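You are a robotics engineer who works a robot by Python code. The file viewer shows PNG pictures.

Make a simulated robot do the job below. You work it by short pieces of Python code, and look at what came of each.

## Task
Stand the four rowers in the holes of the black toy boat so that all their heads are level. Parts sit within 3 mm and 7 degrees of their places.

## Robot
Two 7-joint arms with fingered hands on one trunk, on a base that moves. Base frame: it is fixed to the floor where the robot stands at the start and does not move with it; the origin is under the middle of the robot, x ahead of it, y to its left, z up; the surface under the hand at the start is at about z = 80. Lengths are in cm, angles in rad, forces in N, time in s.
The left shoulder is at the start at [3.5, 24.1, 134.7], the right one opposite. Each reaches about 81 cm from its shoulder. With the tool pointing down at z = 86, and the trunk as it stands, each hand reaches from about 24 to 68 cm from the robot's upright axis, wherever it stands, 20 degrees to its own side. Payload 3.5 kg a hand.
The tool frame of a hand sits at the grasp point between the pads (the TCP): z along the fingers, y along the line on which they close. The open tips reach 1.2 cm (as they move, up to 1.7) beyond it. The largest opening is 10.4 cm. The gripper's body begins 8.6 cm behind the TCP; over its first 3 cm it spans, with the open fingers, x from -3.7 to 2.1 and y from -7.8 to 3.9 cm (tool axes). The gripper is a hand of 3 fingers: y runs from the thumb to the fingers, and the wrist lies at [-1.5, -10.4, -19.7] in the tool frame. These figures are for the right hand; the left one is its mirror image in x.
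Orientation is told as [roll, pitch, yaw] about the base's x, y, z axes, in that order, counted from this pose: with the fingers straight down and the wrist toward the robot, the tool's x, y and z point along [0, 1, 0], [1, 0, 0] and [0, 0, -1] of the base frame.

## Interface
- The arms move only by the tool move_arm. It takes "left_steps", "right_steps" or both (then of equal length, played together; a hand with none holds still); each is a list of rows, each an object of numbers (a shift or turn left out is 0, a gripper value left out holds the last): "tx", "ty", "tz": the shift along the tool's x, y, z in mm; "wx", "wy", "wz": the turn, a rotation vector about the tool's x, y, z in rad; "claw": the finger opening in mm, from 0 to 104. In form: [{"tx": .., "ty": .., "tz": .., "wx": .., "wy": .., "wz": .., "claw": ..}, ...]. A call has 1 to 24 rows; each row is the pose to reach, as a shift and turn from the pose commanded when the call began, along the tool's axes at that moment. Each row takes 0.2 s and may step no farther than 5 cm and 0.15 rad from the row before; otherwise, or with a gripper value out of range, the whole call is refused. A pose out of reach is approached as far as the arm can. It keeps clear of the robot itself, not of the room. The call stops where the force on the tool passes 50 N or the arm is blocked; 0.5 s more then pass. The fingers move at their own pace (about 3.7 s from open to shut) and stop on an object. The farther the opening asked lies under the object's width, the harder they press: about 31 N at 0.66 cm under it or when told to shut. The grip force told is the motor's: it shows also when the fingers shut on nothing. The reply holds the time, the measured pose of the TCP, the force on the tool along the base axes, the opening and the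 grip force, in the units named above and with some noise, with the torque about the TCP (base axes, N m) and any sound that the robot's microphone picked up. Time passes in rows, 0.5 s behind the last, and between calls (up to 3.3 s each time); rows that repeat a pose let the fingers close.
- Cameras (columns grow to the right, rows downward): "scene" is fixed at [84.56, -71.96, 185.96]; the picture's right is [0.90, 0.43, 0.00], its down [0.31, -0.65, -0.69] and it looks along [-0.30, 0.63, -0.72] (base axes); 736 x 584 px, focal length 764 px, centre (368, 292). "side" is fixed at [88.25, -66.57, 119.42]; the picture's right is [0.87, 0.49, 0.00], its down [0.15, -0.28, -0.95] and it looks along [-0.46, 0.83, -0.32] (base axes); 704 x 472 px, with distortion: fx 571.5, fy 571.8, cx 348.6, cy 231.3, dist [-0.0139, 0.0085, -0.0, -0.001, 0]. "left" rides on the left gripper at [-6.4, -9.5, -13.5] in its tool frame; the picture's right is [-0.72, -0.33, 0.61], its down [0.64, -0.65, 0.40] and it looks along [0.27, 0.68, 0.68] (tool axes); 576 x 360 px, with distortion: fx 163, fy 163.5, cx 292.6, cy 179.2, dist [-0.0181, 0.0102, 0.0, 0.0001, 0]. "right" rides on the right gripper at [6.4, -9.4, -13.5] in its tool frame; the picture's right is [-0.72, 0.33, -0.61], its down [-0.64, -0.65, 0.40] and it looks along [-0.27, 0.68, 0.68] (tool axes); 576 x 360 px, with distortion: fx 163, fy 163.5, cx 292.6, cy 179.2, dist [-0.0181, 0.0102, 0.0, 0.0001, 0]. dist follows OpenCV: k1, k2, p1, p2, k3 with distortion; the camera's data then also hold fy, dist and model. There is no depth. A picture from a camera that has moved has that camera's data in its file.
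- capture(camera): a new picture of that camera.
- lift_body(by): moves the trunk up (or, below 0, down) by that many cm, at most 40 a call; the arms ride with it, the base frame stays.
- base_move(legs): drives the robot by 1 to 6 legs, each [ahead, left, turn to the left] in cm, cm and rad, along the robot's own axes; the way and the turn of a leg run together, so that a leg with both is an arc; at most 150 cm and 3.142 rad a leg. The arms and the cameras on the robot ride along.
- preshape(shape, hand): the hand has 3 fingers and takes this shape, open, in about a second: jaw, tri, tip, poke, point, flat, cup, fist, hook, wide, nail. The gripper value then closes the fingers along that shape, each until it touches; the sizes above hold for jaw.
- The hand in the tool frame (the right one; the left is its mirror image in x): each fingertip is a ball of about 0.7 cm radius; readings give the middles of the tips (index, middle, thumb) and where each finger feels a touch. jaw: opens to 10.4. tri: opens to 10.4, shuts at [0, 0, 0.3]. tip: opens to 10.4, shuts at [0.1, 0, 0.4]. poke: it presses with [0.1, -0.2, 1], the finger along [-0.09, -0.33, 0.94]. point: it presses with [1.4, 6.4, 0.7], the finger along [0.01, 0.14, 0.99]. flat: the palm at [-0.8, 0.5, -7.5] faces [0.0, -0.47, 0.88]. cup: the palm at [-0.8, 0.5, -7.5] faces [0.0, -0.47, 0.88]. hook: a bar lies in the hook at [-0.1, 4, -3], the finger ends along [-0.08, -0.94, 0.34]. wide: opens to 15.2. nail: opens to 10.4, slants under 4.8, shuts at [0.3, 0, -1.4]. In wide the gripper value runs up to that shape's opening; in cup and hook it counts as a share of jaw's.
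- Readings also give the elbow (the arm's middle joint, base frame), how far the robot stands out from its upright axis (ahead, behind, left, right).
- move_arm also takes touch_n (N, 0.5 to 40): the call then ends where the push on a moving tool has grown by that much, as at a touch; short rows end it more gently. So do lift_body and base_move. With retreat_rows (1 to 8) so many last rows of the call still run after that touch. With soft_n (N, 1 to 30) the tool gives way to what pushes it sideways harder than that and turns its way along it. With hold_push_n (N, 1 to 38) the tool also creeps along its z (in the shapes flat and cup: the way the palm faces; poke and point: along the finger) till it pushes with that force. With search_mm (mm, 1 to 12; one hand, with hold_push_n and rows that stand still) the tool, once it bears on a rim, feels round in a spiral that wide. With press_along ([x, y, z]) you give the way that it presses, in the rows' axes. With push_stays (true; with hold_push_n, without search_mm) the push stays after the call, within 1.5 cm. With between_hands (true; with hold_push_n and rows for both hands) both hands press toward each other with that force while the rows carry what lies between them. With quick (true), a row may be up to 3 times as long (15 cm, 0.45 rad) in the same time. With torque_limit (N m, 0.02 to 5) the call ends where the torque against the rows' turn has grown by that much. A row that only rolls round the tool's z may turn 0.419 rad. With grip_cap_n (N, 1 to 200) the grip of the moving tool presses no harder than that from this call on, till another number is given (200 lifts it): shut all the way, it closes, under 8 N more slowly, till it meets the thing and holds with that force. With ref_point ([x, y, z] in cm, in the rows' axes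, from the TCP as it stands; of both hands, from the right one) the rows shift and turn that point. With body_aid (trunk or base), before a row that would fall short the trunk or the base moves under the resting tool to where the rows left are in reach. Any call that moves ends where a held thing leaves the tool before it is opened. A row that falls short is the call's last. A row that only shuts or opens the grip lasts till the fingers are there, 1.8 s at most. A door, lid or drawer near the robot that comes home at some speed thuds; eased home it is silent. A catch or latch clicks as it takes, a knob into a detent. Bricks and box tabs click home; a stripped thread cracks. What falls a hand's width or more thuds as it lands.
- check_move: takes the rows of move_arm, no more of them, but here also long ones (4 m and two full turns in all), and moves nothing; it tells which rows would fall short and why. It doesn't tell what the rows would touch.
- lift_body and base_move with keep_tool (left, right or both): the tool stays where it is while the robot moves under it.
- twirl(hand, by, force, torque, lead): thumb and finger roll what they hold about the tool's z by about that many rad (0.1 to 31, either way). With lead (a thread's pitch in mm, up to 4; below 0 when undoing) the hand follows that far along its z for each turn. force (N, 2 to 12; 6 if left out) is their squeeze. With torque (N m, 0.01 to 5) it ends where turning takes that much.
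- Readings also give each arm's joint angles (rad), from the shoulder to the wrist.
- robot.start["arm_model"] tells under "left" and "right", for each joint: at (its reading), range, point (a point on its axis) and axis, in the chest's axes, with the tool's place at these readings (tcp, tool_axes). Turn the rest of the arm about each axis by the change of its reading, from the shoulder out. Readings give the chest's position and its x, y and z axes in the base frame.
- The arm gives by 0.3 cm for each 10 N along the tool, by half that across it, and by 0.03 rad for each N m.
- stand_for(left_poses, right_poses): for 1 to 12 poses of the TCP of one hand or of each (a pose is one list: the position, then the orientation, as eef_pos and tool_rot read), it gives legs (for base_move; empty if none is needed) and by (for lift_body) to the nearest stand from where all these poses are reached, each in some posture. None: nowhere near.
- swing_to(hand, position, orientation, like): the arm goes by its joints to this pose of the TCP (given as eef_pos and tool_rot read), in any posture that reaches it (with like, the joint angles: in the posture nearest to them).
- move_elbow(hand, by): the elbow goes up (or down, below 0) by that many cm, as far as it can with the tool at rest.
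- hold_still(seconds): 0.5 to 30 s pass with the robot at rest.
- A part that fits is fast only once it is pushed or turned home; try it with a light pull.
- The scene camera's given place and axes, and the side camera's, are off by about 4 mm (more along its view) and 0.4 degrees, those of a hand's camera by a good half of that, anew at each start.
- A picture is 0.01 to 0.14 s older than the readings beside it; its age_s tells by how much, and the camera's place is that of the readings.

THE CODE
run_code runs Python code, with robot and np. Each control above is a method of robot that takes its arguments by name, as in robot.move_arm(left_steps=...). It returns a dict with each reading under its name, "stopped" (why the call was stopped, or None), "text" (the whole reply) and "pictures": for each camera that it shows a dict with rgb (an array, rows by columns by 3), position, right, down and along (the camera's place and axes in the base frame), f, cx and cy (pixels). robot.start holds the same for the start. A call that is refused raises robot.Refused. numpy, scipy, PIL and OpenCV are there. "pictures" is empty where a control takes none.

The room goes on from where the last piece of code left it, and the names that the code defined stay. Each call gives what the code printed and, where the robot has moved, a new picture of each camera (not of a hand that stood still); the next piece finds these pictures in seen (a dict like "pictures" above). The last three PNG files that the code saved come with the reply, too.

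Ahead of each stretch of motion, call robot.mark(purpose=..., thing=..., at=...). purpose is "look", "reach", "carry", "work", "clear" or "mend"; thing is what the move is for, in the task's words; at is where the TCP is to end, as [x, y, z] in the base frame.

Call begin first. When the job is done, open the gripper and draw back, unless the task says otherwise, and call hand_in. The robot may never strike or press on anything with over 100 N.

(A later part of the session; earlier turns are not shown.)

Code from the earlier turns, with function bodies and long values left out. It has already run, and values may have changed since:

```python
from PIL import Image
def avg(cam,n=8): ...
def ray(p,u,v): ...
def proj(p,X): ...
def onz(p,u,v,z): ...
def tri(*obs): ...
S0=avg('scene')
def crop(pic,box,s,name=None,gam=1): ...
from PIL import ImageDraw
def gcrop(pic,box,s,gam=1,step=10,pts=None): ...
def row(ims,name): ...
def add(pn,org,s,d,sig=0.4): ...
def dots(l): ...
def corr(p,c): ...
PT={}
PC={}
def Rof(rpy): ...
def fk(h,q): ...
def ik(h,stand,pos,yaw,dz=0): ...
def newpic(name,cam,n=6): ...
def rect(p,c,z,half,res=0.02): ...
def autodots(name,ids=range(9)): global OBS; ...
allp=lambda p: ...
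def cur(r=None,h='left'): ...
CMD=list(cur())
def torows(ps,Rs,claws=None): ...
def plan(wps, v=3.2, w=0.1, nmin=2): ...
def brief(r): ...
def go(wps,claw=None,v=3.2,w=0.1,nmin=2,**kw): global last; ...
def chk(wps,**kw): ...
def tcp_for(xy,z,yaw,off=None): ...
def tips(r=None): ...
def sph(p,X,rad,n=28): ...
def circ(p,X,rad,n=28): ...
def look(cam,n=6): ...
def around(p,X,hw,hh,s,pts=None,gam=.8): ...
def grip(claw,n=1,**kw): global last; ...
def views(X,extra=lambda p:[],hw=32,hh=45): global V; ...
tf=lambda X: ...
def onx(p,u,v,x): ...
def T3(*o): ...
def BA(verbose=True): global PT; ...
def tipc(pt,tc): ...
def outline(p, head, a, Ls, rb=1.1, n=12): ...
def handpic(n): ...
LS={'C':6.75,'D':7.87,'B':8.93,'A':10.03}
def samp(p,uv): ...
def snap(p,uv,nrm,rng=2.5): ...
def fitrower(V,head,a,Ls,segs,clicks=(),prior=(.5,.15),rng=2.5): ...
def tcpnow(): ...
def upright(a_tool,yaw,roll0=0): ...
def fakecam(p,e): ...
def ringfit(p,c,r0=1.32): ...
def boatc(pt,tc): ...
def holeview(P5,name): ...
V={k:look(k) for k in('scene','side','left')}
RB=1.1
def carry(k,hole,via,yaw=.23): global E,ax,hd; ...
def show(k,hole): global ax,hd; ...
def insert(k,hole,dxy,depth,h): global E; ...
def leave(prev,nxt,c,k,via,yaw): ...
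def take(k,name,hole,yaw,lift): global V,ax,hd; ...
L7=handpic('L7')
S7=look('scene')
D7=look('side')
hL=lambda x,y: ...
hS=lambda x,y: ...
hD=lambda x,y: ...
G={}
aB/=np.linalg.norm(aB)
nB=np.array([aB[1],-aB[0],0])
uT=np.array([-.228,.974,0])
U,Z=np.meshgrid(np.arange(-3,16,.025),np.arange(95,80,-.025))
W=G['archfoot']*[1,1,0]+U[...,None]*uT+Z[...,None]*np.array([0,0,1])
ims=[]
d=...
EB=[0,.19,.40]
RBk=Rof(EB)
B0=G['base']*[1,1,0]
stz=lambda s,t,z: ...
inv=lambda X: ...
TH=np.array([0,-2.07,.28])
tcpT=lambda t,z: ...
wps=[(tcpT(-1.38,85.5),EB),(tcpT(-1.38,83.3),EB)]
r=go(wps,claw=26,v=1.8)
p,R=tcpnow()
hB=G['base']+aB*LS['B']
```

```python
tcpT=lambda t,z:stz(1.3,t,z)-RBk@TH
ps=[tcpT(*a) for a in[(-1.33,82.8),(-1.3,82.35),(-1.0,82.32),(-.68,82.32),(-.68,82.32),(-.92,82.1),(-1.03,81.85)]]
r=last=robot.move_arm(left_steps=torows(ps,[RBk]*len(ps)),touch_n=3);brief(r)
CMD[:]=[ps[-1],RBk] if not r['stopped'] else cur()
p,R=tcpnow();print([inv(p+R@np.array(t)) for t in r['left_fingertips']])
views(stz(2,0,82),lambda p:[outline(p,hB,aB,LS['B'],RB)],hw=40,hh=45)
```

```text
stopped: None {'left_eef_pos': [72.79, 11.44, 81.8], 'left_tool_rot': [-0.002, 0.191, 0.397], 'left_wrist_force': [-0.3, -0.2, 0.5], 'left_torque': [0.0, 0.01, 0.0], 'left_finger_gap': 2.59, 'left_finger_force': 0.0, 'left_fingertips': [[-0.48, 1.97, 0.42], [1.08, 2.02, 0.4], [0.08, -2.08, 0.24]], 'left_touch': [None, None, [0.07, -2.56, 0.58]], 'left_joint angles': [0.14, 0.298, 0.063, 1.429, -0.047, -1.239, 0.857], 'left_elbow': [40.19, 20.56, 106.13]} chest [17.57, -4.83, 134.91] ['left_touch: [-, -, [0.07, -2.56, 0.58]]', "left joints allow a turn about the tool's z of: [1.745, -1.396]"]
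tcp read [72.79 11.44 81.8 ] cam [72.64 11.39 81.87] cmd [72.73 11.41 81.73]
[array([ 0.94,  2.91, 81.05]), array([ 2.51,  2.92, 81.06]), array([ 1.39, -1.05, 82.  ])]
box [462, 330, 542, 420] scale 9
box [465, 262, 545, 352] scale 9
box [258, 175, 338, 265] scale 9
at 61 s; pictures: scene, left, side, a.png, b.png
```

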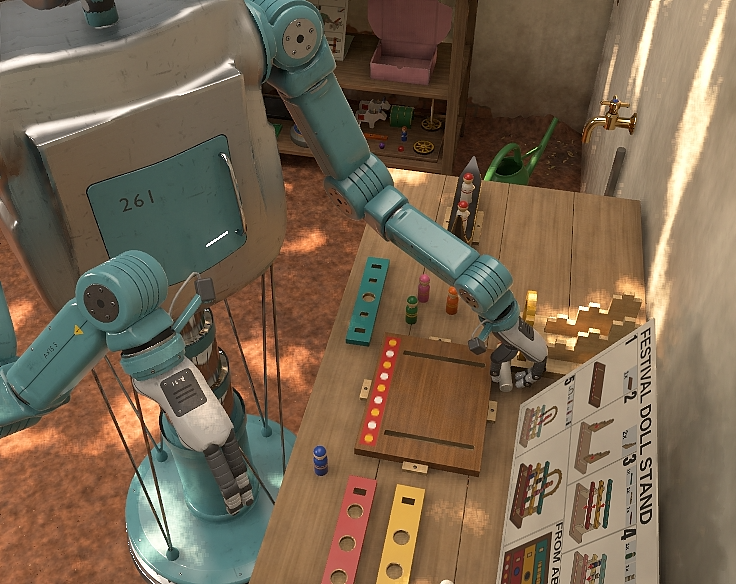

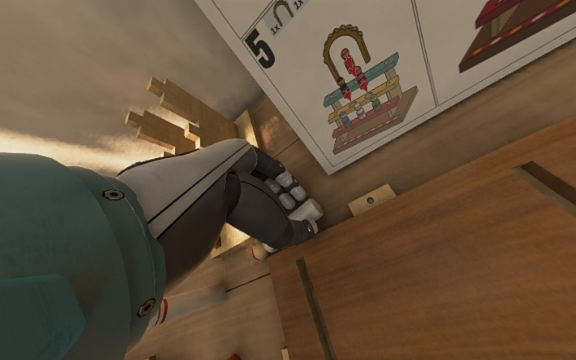

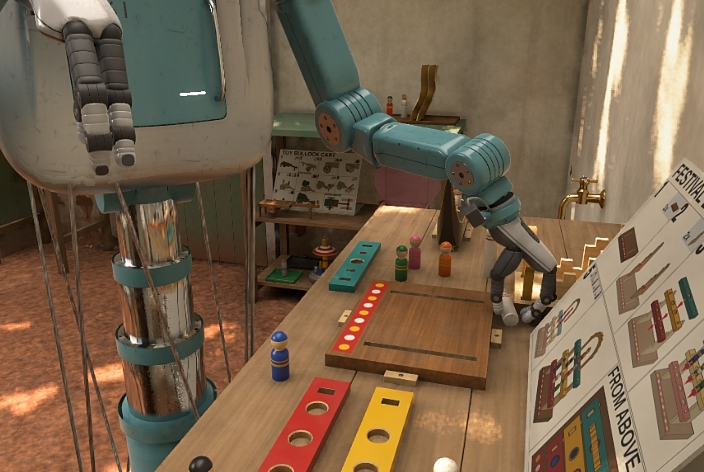

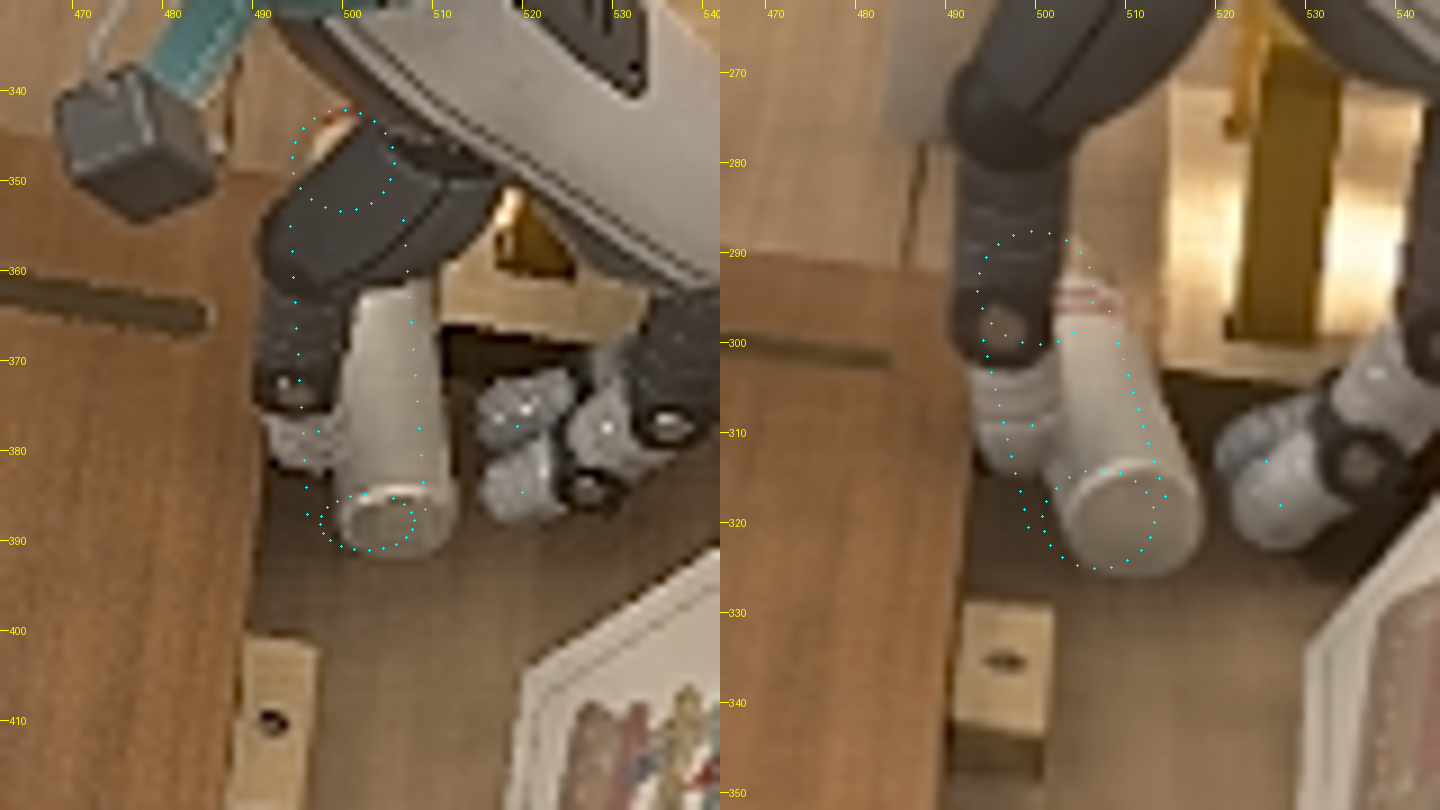

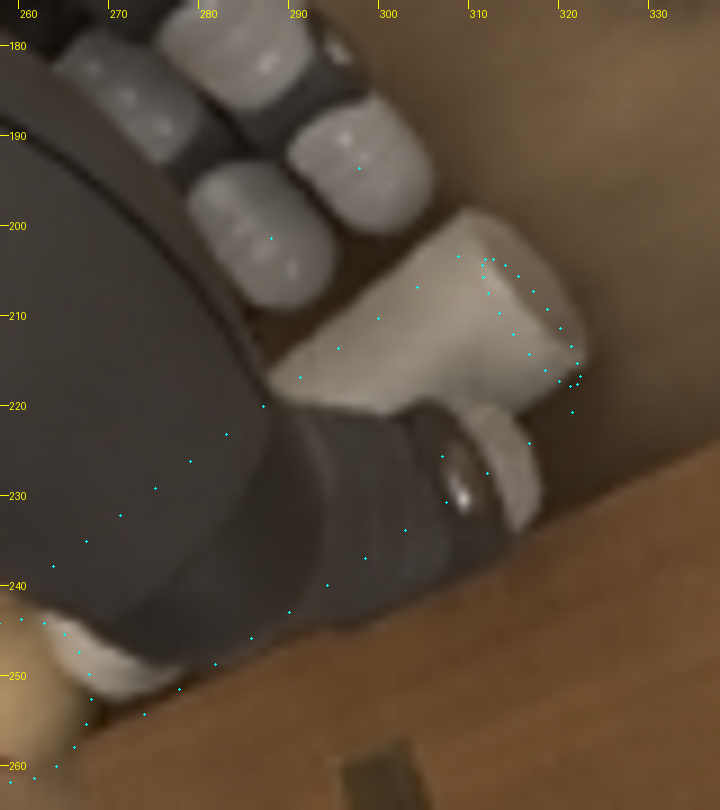

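```python
ps=[CMD[0]+nB*a+[0,0,b] for a,b in[(-.01,-.04),(-.04,-.12),(-.08,-.24),(-.12,-.32),(-.12,-.32),(-.12,-.32)]]
rows=torows(ps,[RBk]*6,21)
for q in rows[4:]:q['claw']=14
r=last=robot.move_arm(left_steps=rows,grip_cap_n=7);brief(r)
CMD[:]=[ps[-1],RBk] if not r['stopped'] else cur()
p,R=tcpnow();print([inv(p+R@np.array(t)) for t in r['left_fingertips']])
views(stz(2,0,82),lambda p:[outline(p,hB,aB,LS['B'],RB)],hw=40,hh=45)
```

```text
stopped: None {'left_eef_pos': [72.63, 11.52, 81.65], 'left_tool_rot': [-0.002, 0.191, 0.397], 'left_wrist_force': [-2.0, -0.1, 3.9], 'left_mean force': [-0.74, -0.5, 4.37], 'left_torque': [-0.01, 0.03, 0.01], 'left_finger_gap': 2.25, 'left_finger_force': 7.1, 'left_fingertips': [[-0.59, 1.65, 0.29], [1.12, 1.63, 0.35], [-0.04, -1.69, 0.22]], 'left_touch': [[-0.69, 1.07, 0.37], None, [-0.07, -1.16, 0.31]], 'left_joint angles': [0.141, 0.295, 0.061, 1.421, -0.051, -1.232, 0.859], 'left_elbow': [40.35, 20.27, 106.91]} chest [17.52, -4.85, 134.91] ['left_mean force: [-0.74, -0.5, 4.37]', 'left_touch: [[-0.69, 1.07, 0.37], -, [-0.07, -1.16, 0.31]]', 'right_mean force: [0.11, 0.31, 0.16]', "left joints allow a turn about the tool's z of: [1.745, -1.222]"]
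tcp read [72.63 11.52 81.65] cam [72.55 11.45 81.8 ] cmd [72.61 11.36 81.41]
[array([ 0.94,  2.53, 81.14]), array([ 2.64,  2.45, 81.08]), array([ 1.39, -0.75, 81.84])]
box [462, 330, 542, 420] scale 9
box [465, 262, 545, 352] scale 9
box [258, 174, 338, 264] scale 9
at 63 s; pictures: scene, left, side, a.png, b.png
```

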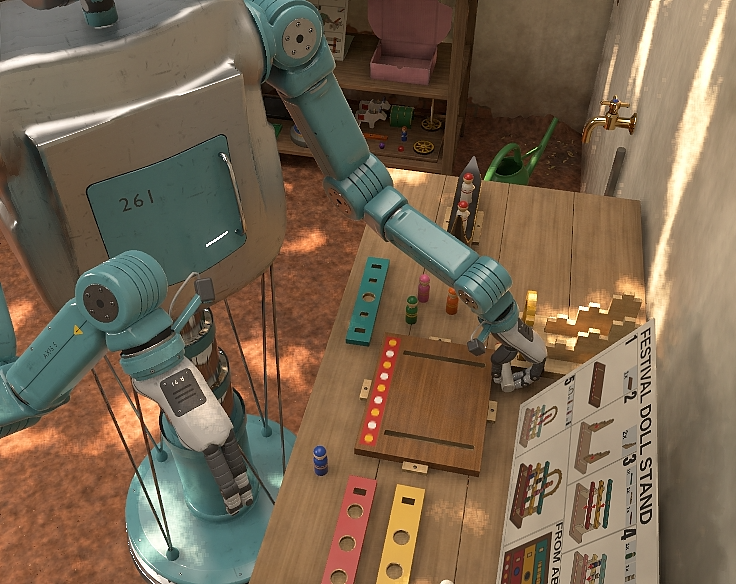

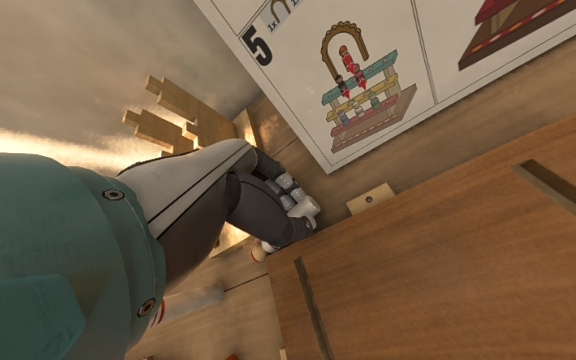

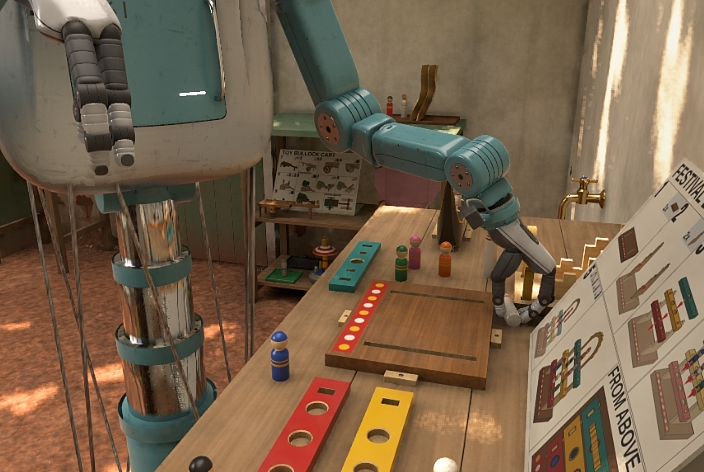

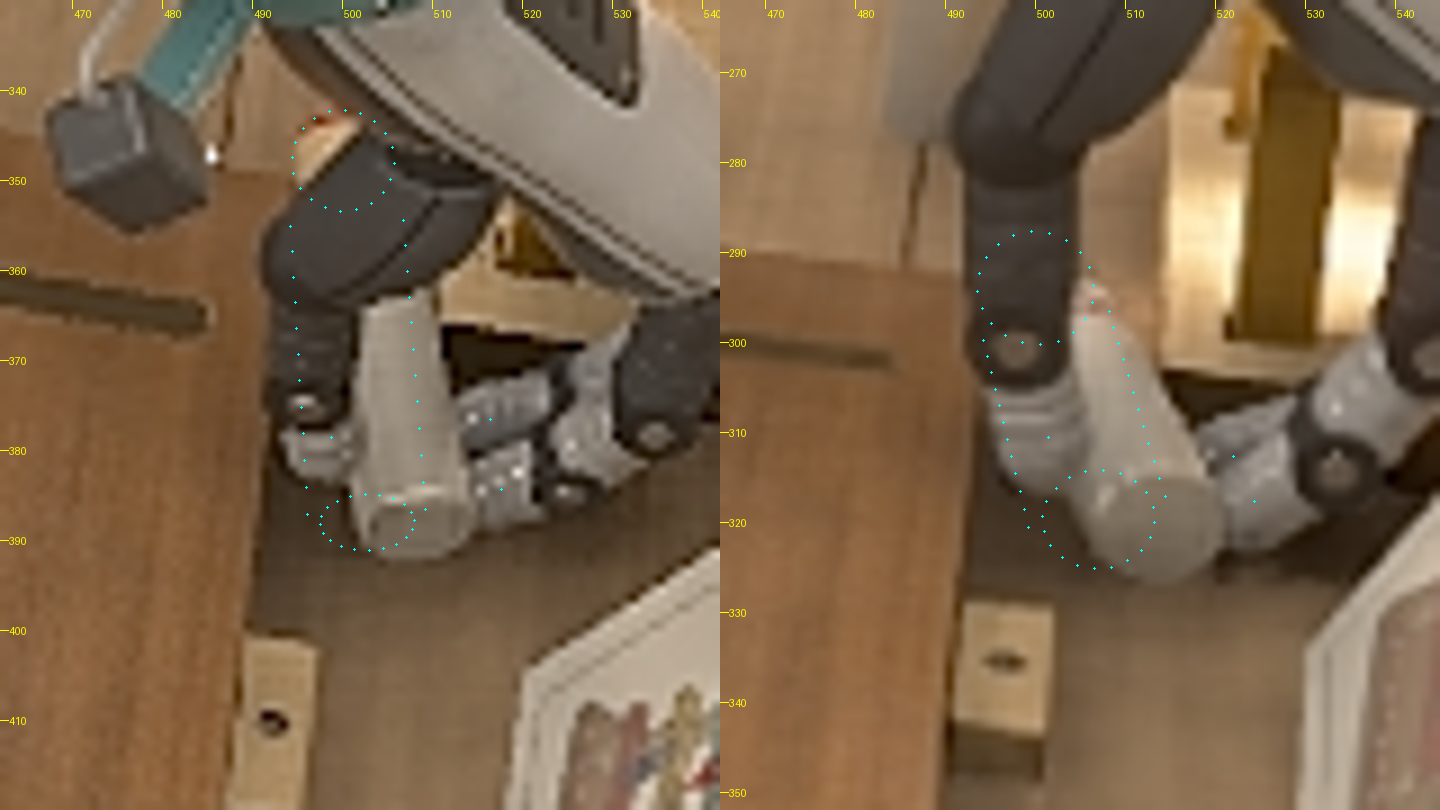

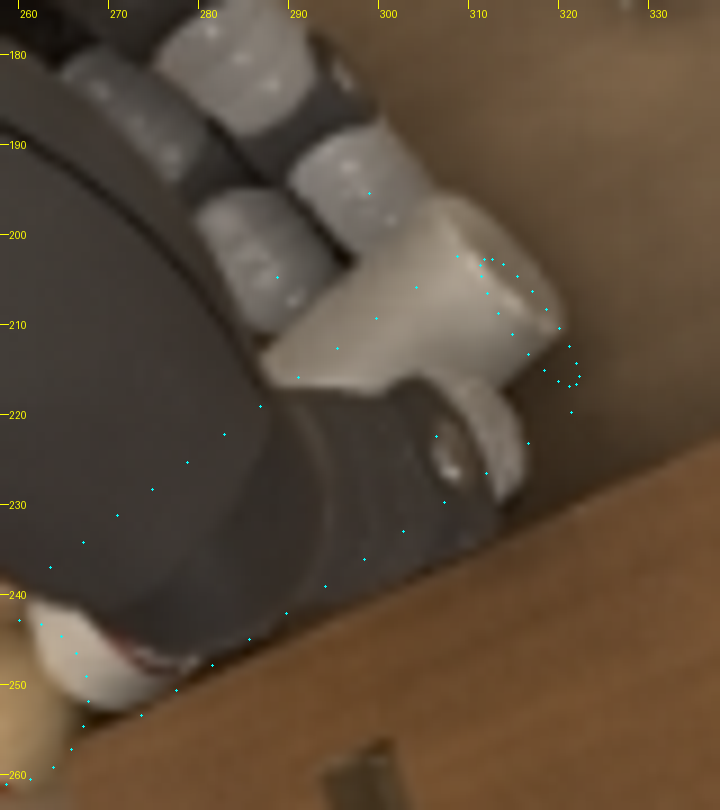

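```python
EB=[0,.19,.45]
r=go([(CMD[0]-nB*.15+[0,0,.1],EB)],v=.1,w=.03,nmin=4)
p,R=tcpnow();print([inv(p+R@np.array(t)) for t in r['left_fingertips']])
views(stz(2,0,82),lambda p:[outline(p,hB,aB,LS['B'],RB)],hw=40,hh=45)
```

```text
stopped: None {'left_eef_pos': [72.44, 11.38, 81.63], 'left_tool_rot': [-0.004, 0.192, 0.445], 'left_wrist_force': [1.0, 0.4, 1.7], 'left_torque': [0.0, -0.02, 0.04], 'left_finger_gap': 2.21, 'left_finger_force': 7.2, 'left_fingertips': [[-0.59, 1.65, 0.29], [1.09, 1.7, 0.34], [0.03, -1.59, 0.18]], 'left_touch': [[-0.56, 1.07, 0.37], [1.15, 1.1, 0.48], [-0.08, -1.04, 0.36]], 'left_joint angles': [0.143, 0.279, 0.07, 1.424, -0.077, -1.253, 0.899], 'left_elbow': [39.92, 19.91, 106.21]} chest [17.56, -4.84, 134.91] ['left_touch: [[-0.56, 1.07, 0.37], [1.15, 1.1, 0.48], [-0.08, -1.04, 0.36]]', "left joints allow a turn about the tool's z of: [1.92, -1.222]"]
tcp read [72.44 11.38 81.63] cam [72.49 11.36 81.75] cmd [72.47 11.31 81.51]
[array([ 0.95,  2.4 , 81.1 ]), array([ 2.63,  2.31, 81.03]), array([ 1.33, -0.79, 81.82])]
box [462, 330, 542, 420] scale 9
box [465, 262, 545, 352] scale 9
box [256, 173, 336, 263] scale 9
at 64 s; pictures: scene, side, a.png, b.png
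```

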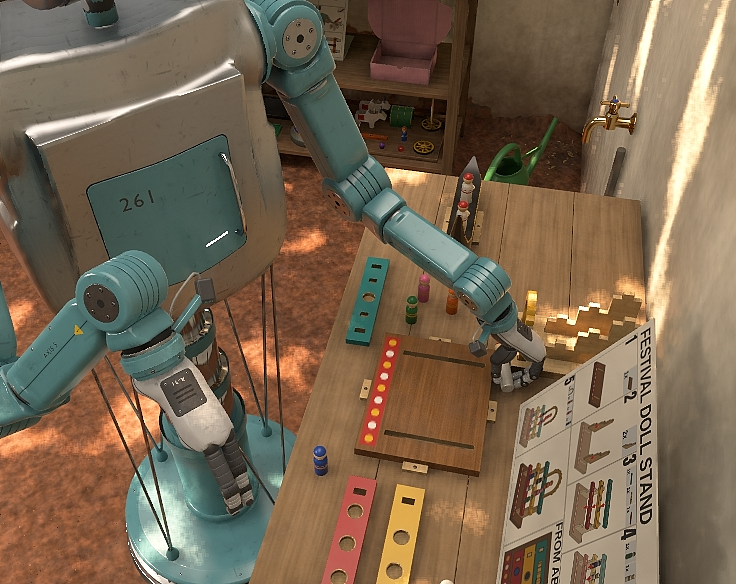

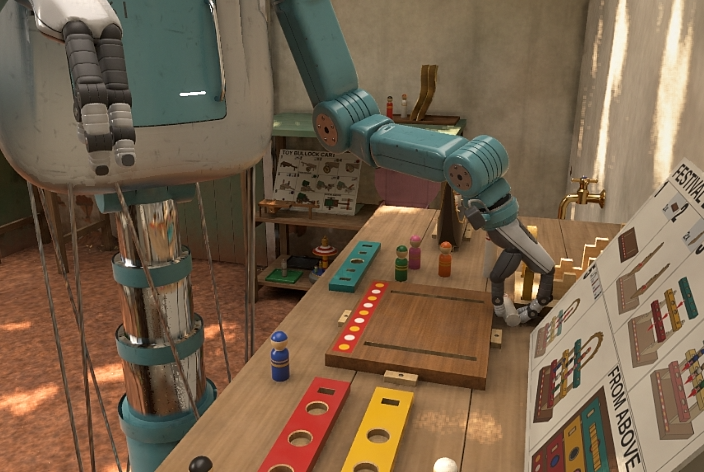

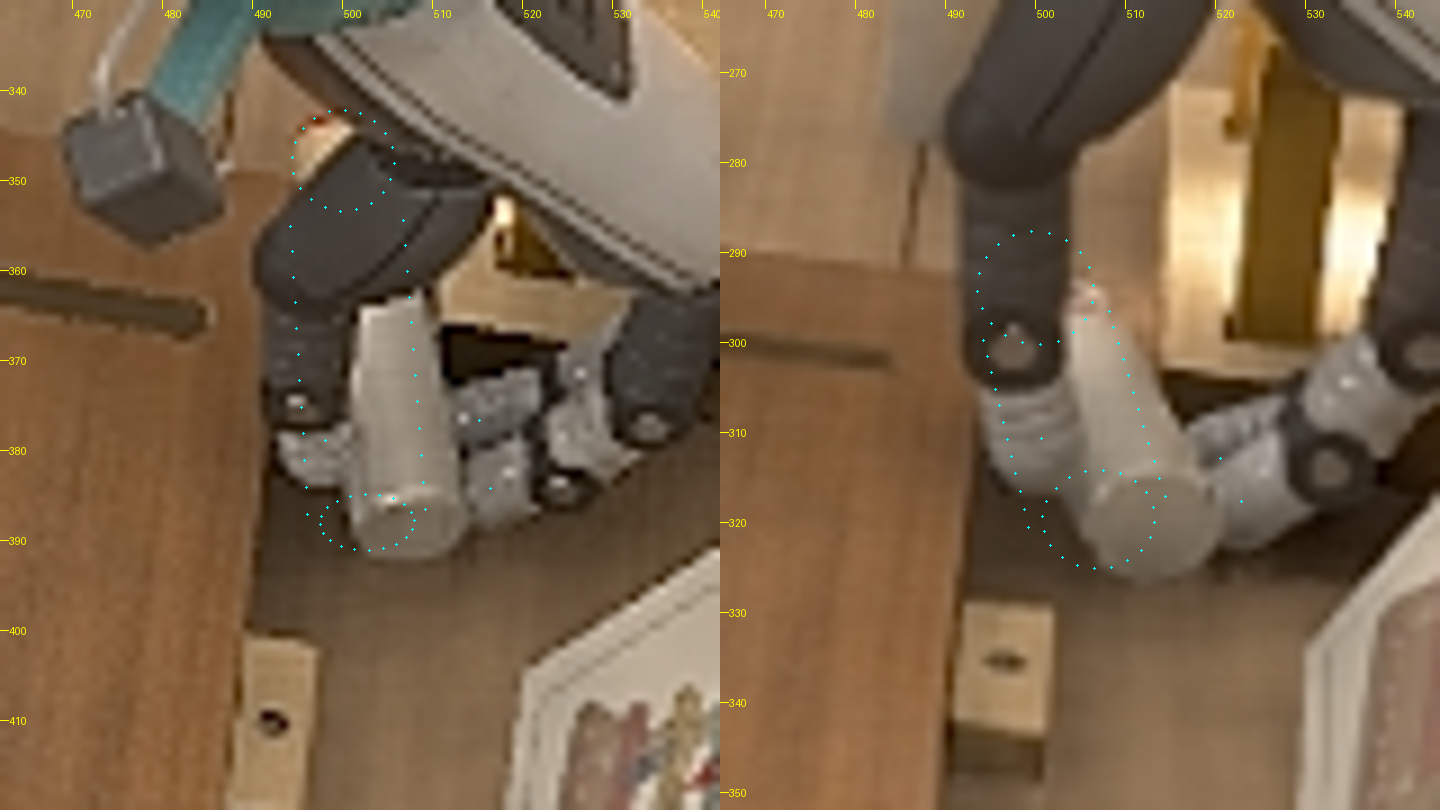

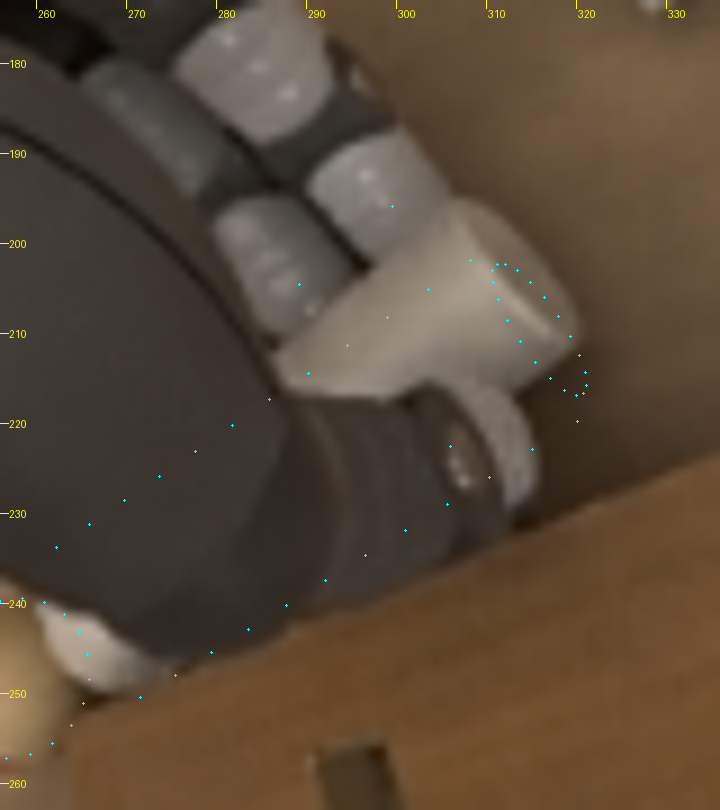

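```python
EB=[0,.19,.42]
r=go([(CMD[0]+nB*.05+[0,0,.4],EB),(CMD[0]+nB*.05+[0,0,3.2],EB)],v=.6,w=.03)
p,R=tcpnow();ax=R@[1,-.02,0];hd=p+R@[-1.4,.05,.68]+ax*LS['B']
views(p+ax*3,lambda p:[outline(p,hd,ax,LS['B'],RB)],hw=45,hh=45)
```

```text
stopped: stopped in row 8 (left hand): the held thing left the tool; the commanded pose is now the measured one {'left_eef_pos': [72.47, 11.33, 84.77], 'left_tool_rot': [-0.004, 0.195, 0.415], 'left_wrist_force': [0.8, 1.1, 0.1], 'left_torque': [0.01, 0.01, 0.01], 'left_finger_gap': 1.19, 'left_finger_force': 0.1, 'left_fingertips': [[-0.71, 1.22, 0.38], [1.09, 1.42, 0.39], [0.0, -1.3, 0.18]], 'left_joint angles': [0.133, 0.3, 0.082, 1.539, -0.042, -1.349, 0.853], 'left_elbow': [39.8, 20.94, 106.68]} chest [17.57, -4.84, 134.91] ["left joints allow a turn about the tool's z of: [2.094, -1.571]", 'stopped in row 8 (left hand): the held thing left the tool; the commanded pose is now the measured one']
tcp read [72.47 11.33 84.77] cam [72.55 11.37 84.76] cmd [72.47 11.33 84.77]
box [462, 309, 552, 399] scale 9
box [465, 239, 555, 329] scale 9
box [234, 180, 324, 270] scale 9
at 66 s; pictures: scene, left, side, a.png, b.png
```

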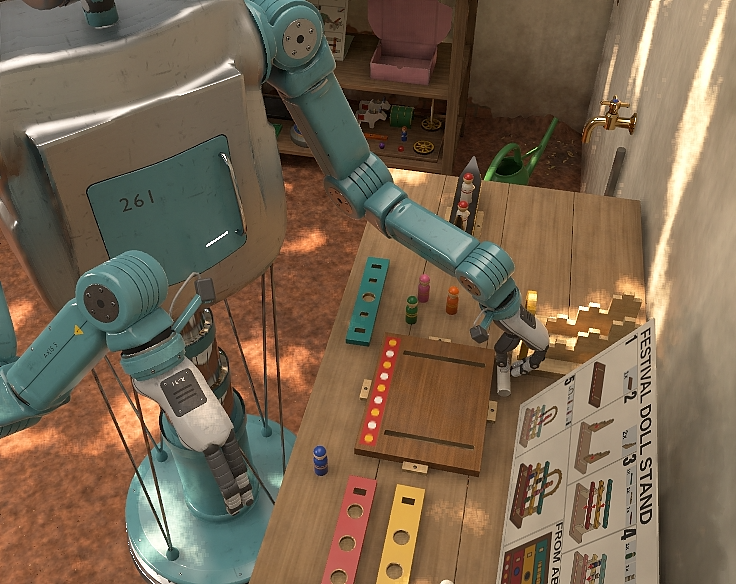

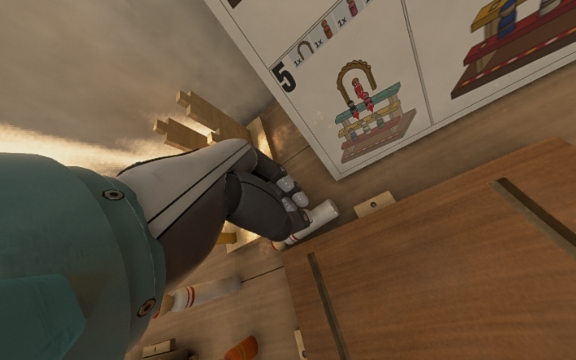

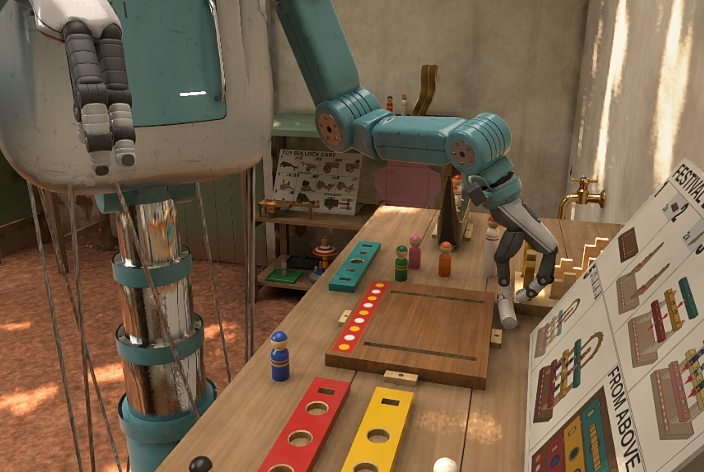

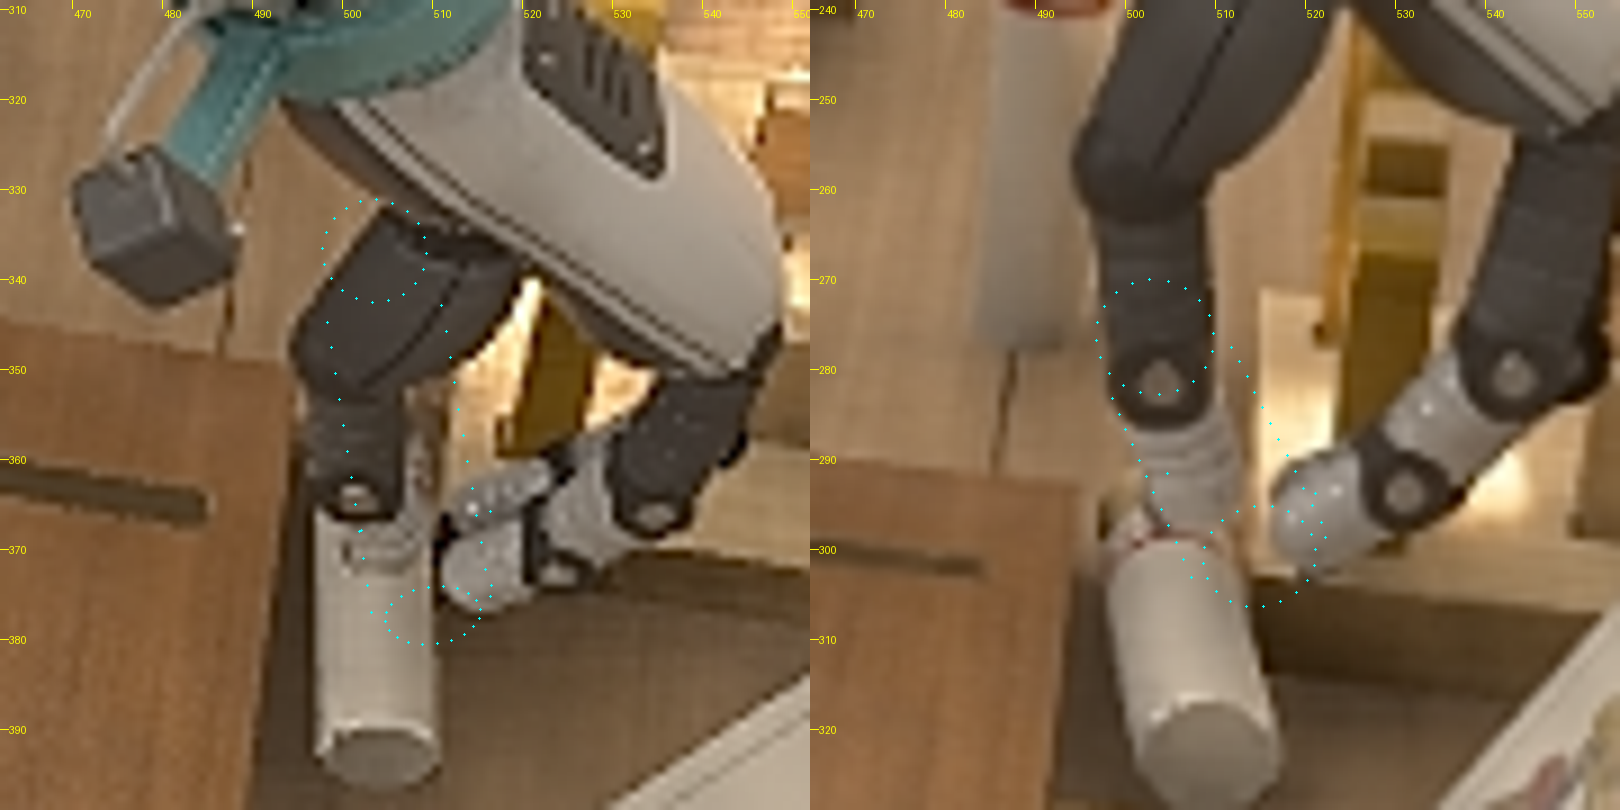

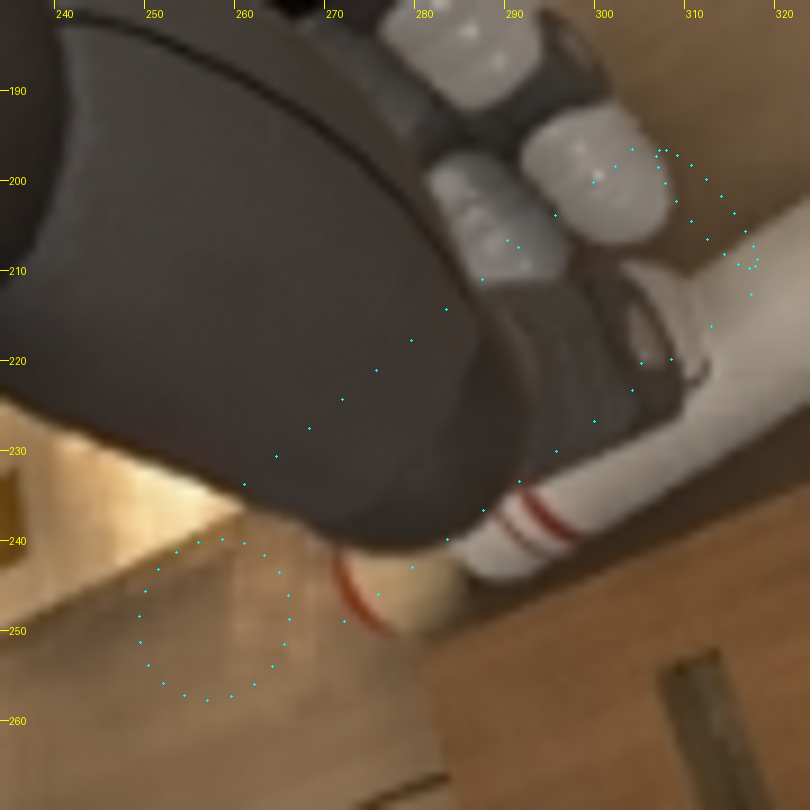

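```python
hd,ax=fitrower(V,stz(7.8,.4,81.08),aB,LS['B'],[('scene','L',.4,5),('scene','R',.4,2),('side','L',.4,5),('side','R',.4,3),('left','L',.4,6.5),('left','R',.4,2),('left','H',-1.4,-.2)],[('scene',0,462+378/9,309+757/9),('side',0,465+(1211-810)/9,239+755/9)])
print(inv(hd),inv(hd-ax*LS['B']))
```

```text
edges 70 rms 0.71 head [69.82 17.21 80.78] axis [-0.33, 0.943, -0.035] base [72.77  8.79 81.09]
box [477, 332, 529, 408] scale 9
box [479, 270, 531, 346] scale 9
box [276, 189, 328, 265] scale 9
[ 7.83  0.44 80.78] [-1.09  0.15 81.09]
at 66 s; pictures: a.png
```

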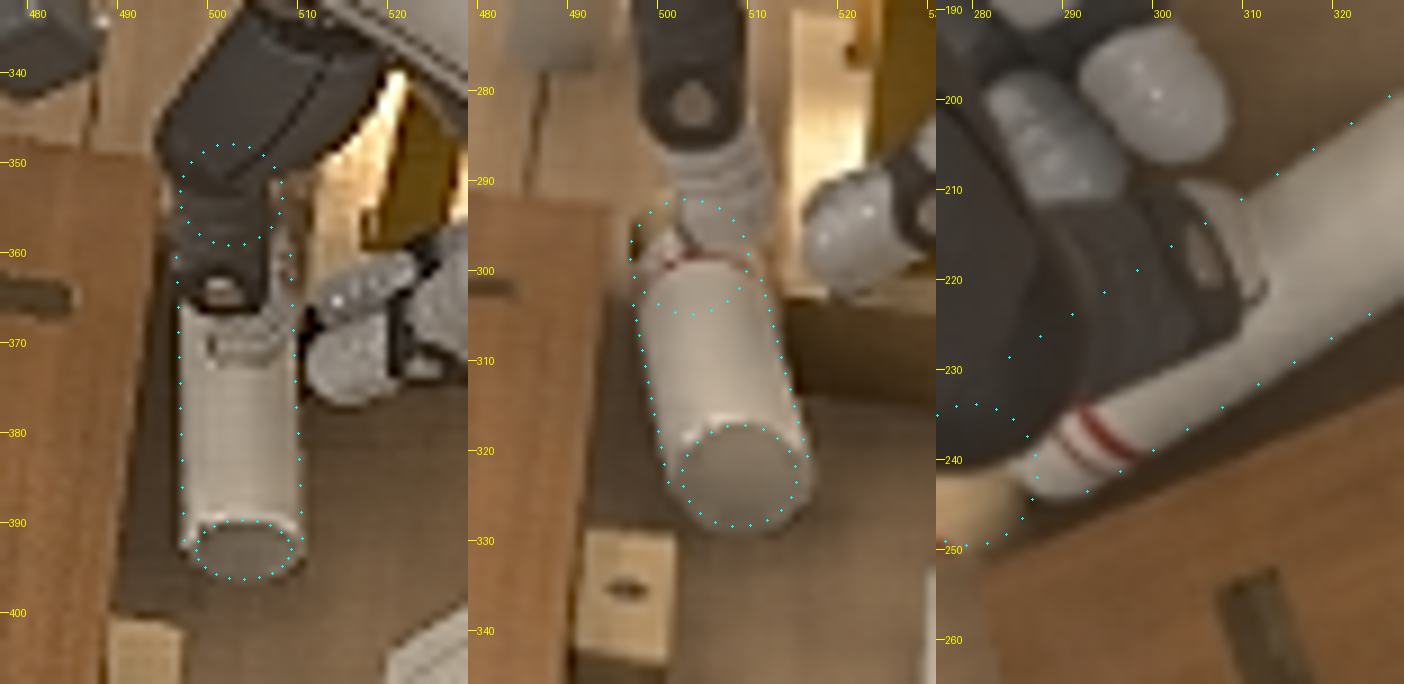

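```python
EB=[0,.09,.56];RBk=Rof(EB);TH=np.array([0,-2.0,.26])
tcpT=lambda t,z:stz(.75,t,z)-RBk@TH
CMD[:]=cur()
ps0,Rs0=plan([(tcpT(-1.2,83.2),EB)],v=.8,w=.05)
ps=ps0+[tcpT(*a) for a in[(-1.18,82.6),(-1.12,82.1),(-.82,82.02),(-.5,82.0),(-.5,82.0),(-.7,81.65),(-.78,81.35),(-.78,81.17)]]
r=last=robot.move_arm(left_steps=torows(ps,Rs0+[RBk]*8,25),touch_n=3);brief(r)
CMD[:]=[ps[-1],RBk] if not r['stopped'] else cur()
p,R=tcpnow();print([inv(p+R@np.array(t)) for t in r['left_fingertips']])
views(stz(2,0,82),lambda p:[outline(p,hd,ax,LS['B'],RB)],hw=40,hh=45)
```

```text
stopped: stopped in row 14 (left hand): the force on the tool changed by as much as was asked; the commanded pose now lies on the row's line, as far along as the tool got {'left_eef_pos': [72.92, 11.5, 81.44], 'left_tool_rot': [-0.001, 0.09, 0.558], 'left_wrist_force': [0.1, 0.8, -0.4], 'left_torque': [-0.01, 0.03, 0.03], 'left_finger_gap': 2.49, 'left_finger_force': 0.0, 'left_fingertips': [[-0.53, 1.95, 0.37], [1.1, 2.02, 0.44], [0.02, -2.06, 0.27]], 'left_touch': [[-0.99, 1.95, 1.17], None, [-0.06, -1.39, 0.14]], 'left_joint angles': [0.14, 0.225, 0.058, 1.415, -0.262, -1.229, 1.061], 'left_elbow': [39.06, 18.73, 105.93]} chest [17.55, -4.84, 134.91] ['left_touch: [[-0.99, 1.95, 1.17], -, [-0.06, -1.39, 0.14]]', "left joints allow a turn about the tool's z of: [2.269, -1.222]", "stopped in row 14 (left hand): the force on the tool changed by as much as was asked; the commanded pose now lies on the row's line, as far along as the tool got"]
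tcp read [72.92 11.5  81.44] cam [73.02 11.39 81.48] cmd [72.92 11.5  81.44]
[array([ 1.15,  3.27, 80.92]), array([ 2.76,  3.03, 80.84]), array([ 0.94, -0.75, 81.38])]
box [462, 330, 542, 420] scale 9
box [465, 262, 545, 352] scale 9
box [253, 178, 333, 268] scale 9
at 70 s; pictures: scene, left, side, a.png, b.png
```

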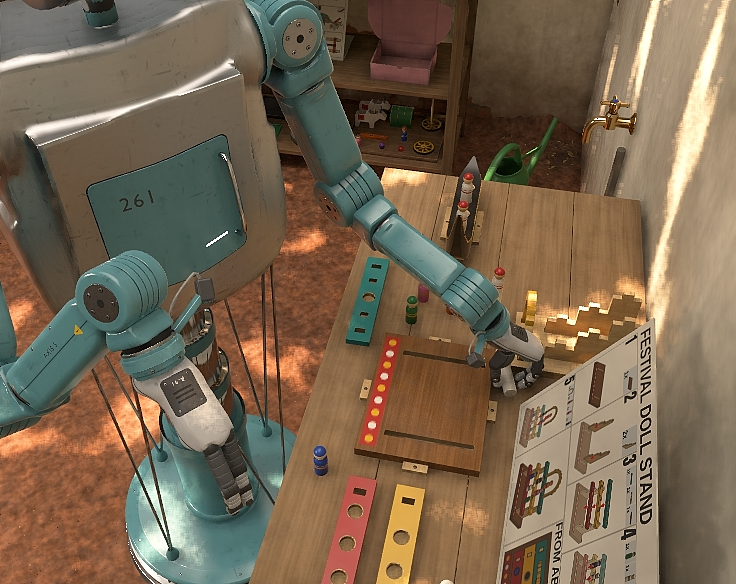

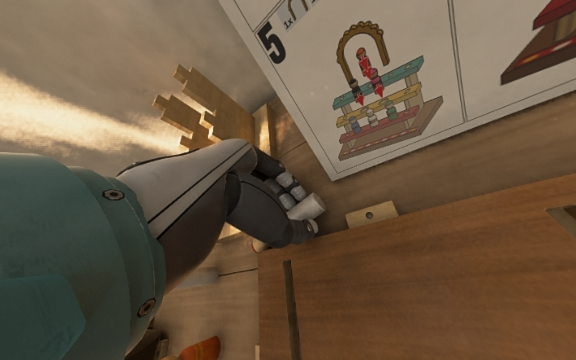

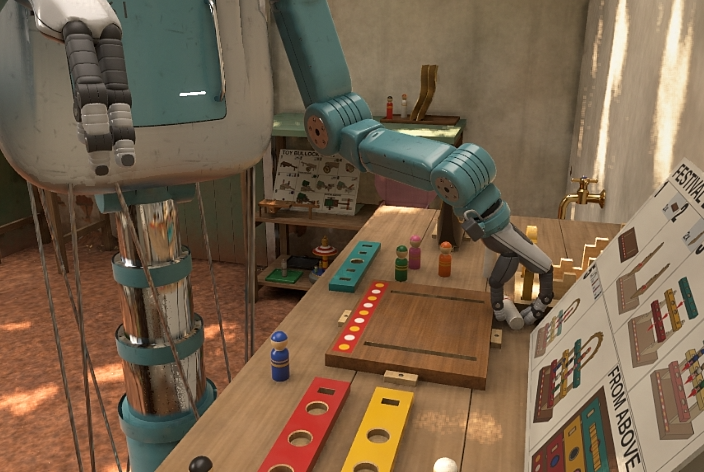

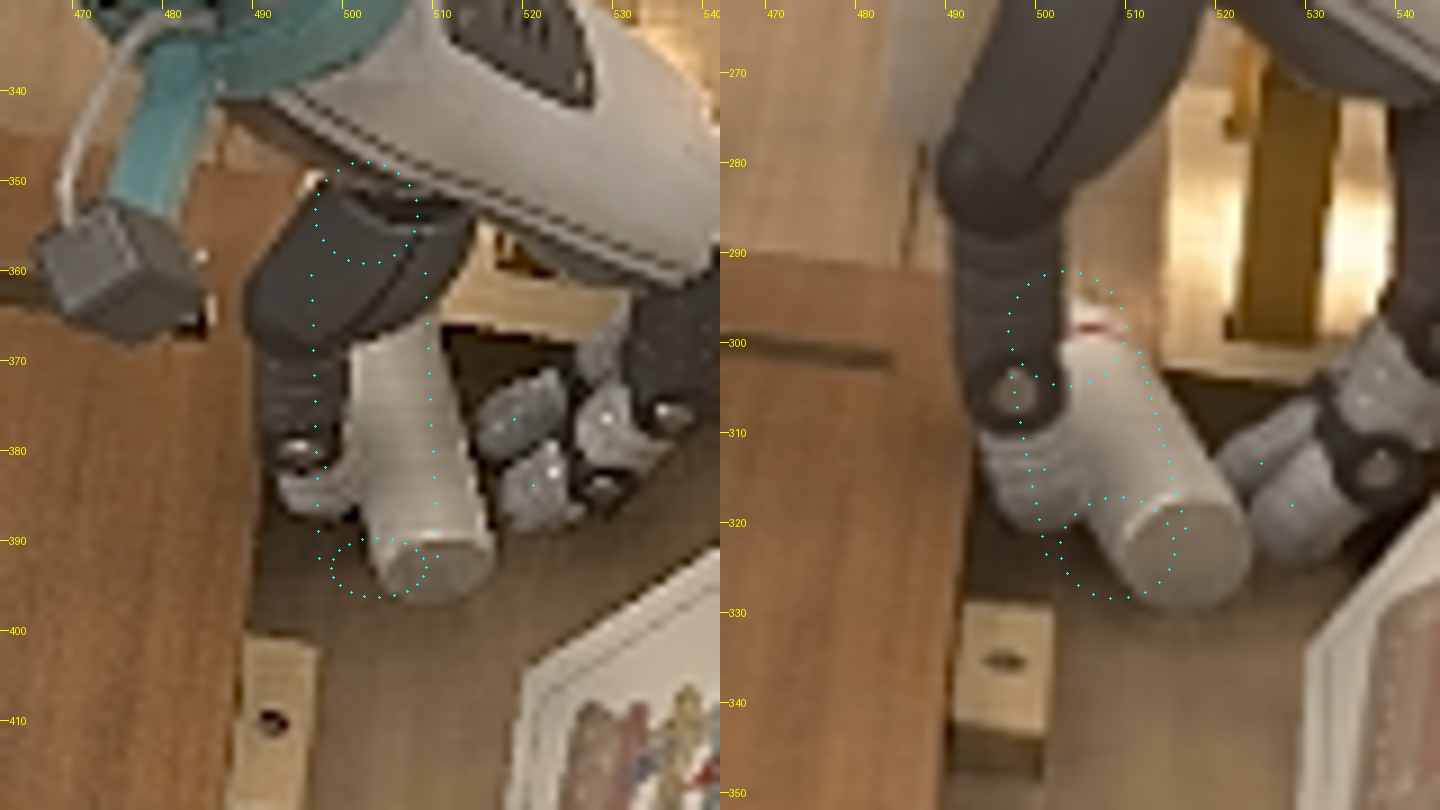

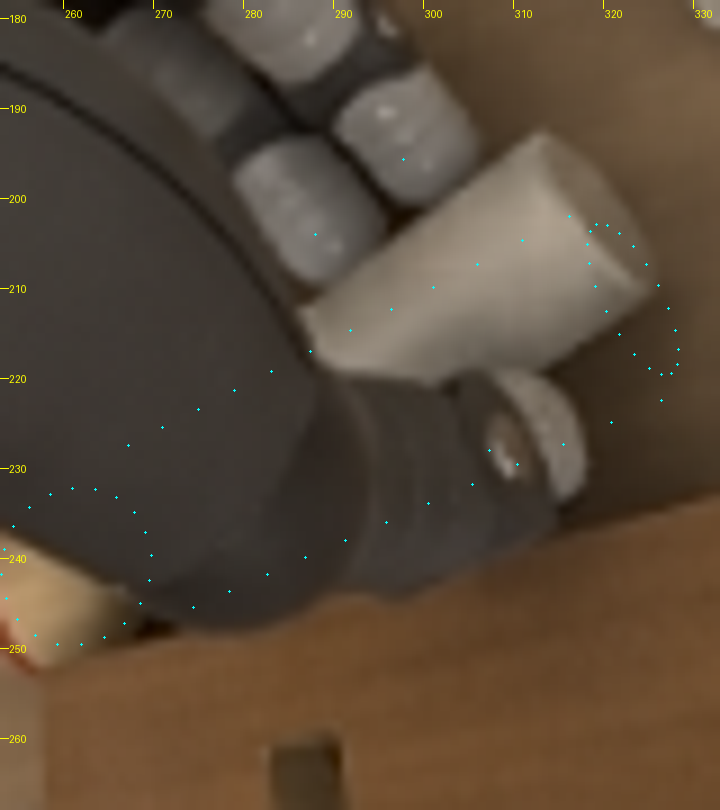

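```python
CMD[:]=[tcpT(-.78,81.25),RBk]
EB=[0,.09,.53]
ps=[CMD[0]+nB*a for a in(-.06,-.15,-.23,-.25,-.25,-.25)]
r=last=robot.move_arm(left_steps=torows(ps,[Rof([0,.09,y]) for y in(.55,.54,.53,.53,.53,.53)],13),grip_cap_n=7.5);brief(r)
CMD[:]=[ps[-1],Rof(EB)] if not r['stopped'] else cur()
p,R=tcpnow();print([inv(p+R@np.array(t)) for t in r['left_fingertips']])
ax=R@[1,-.02,0];hd=p+R@[-2.4,0,.38]+ax*LS['B']
views(stz(2,0,82),lambda p:[outline(p,hd,ax,LS['B'],RB)],hw=40,hh=45)
```

```text
stopped: None {'left_eef_pos': [72.86, 11.26, 81.31], 'left_tool_rot': [-0.002, 0.086, 0.533], 'left_wrist_force': [0.9, -0.1, 0.1], 'left_mean force': [0.18, 0.46, -0.41], 'left_torque': [0.01, 0.01, 0.03], 'left_finger_gap': 1.85, 'left_finger_force': 7.0, 'left_fingertips': [[-0.59, 1.48, 0.38], [1.07, 1.62, 0.37], [-0.02, -1.84, 0.4]], 'left_touch': [[-0.61, 0.97, 0.44], [1.16, 0.98, 0.35], [0.03, -1.18, 0.24]], 'left_joint angles': [0.127, 0.229, 0.052, 1.431, -0.251, -1.222, 1.045], 'left_elbow': [38.6, 18.55, 105.64]} chest [17.57, -4.83, 134.91] ['left_mean force: [0.18, 0.46, -0.41]', 'left_touch: [[-0.61, 0.97, 0.44], [1.16, 0.98, 0.35], [0.03, -1.18, 0.24]]', 'right_mean force: [0.09, -0.03, -0.27]', "left joints allow a turn about the tool's z of: [2.269, -1.396]"]
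tcp read [72.86 11.26 81.31] cam [72.8  11.17 81.44] cmd [72.71 11.15 81.33]
[array([ 0.8 ,  2.6 , 80.88]), array([ 2.46,  2.47, 80.87]), array([ 0.82, -0.76, 81.14])]
box [462, 330, 542, 420] scale 9
box [465, 262, 545, 352] scale 9
box [251, 175, 331, 265] scale 9
at 71 s; pictures: scene, left, side, a.png, b.png
```

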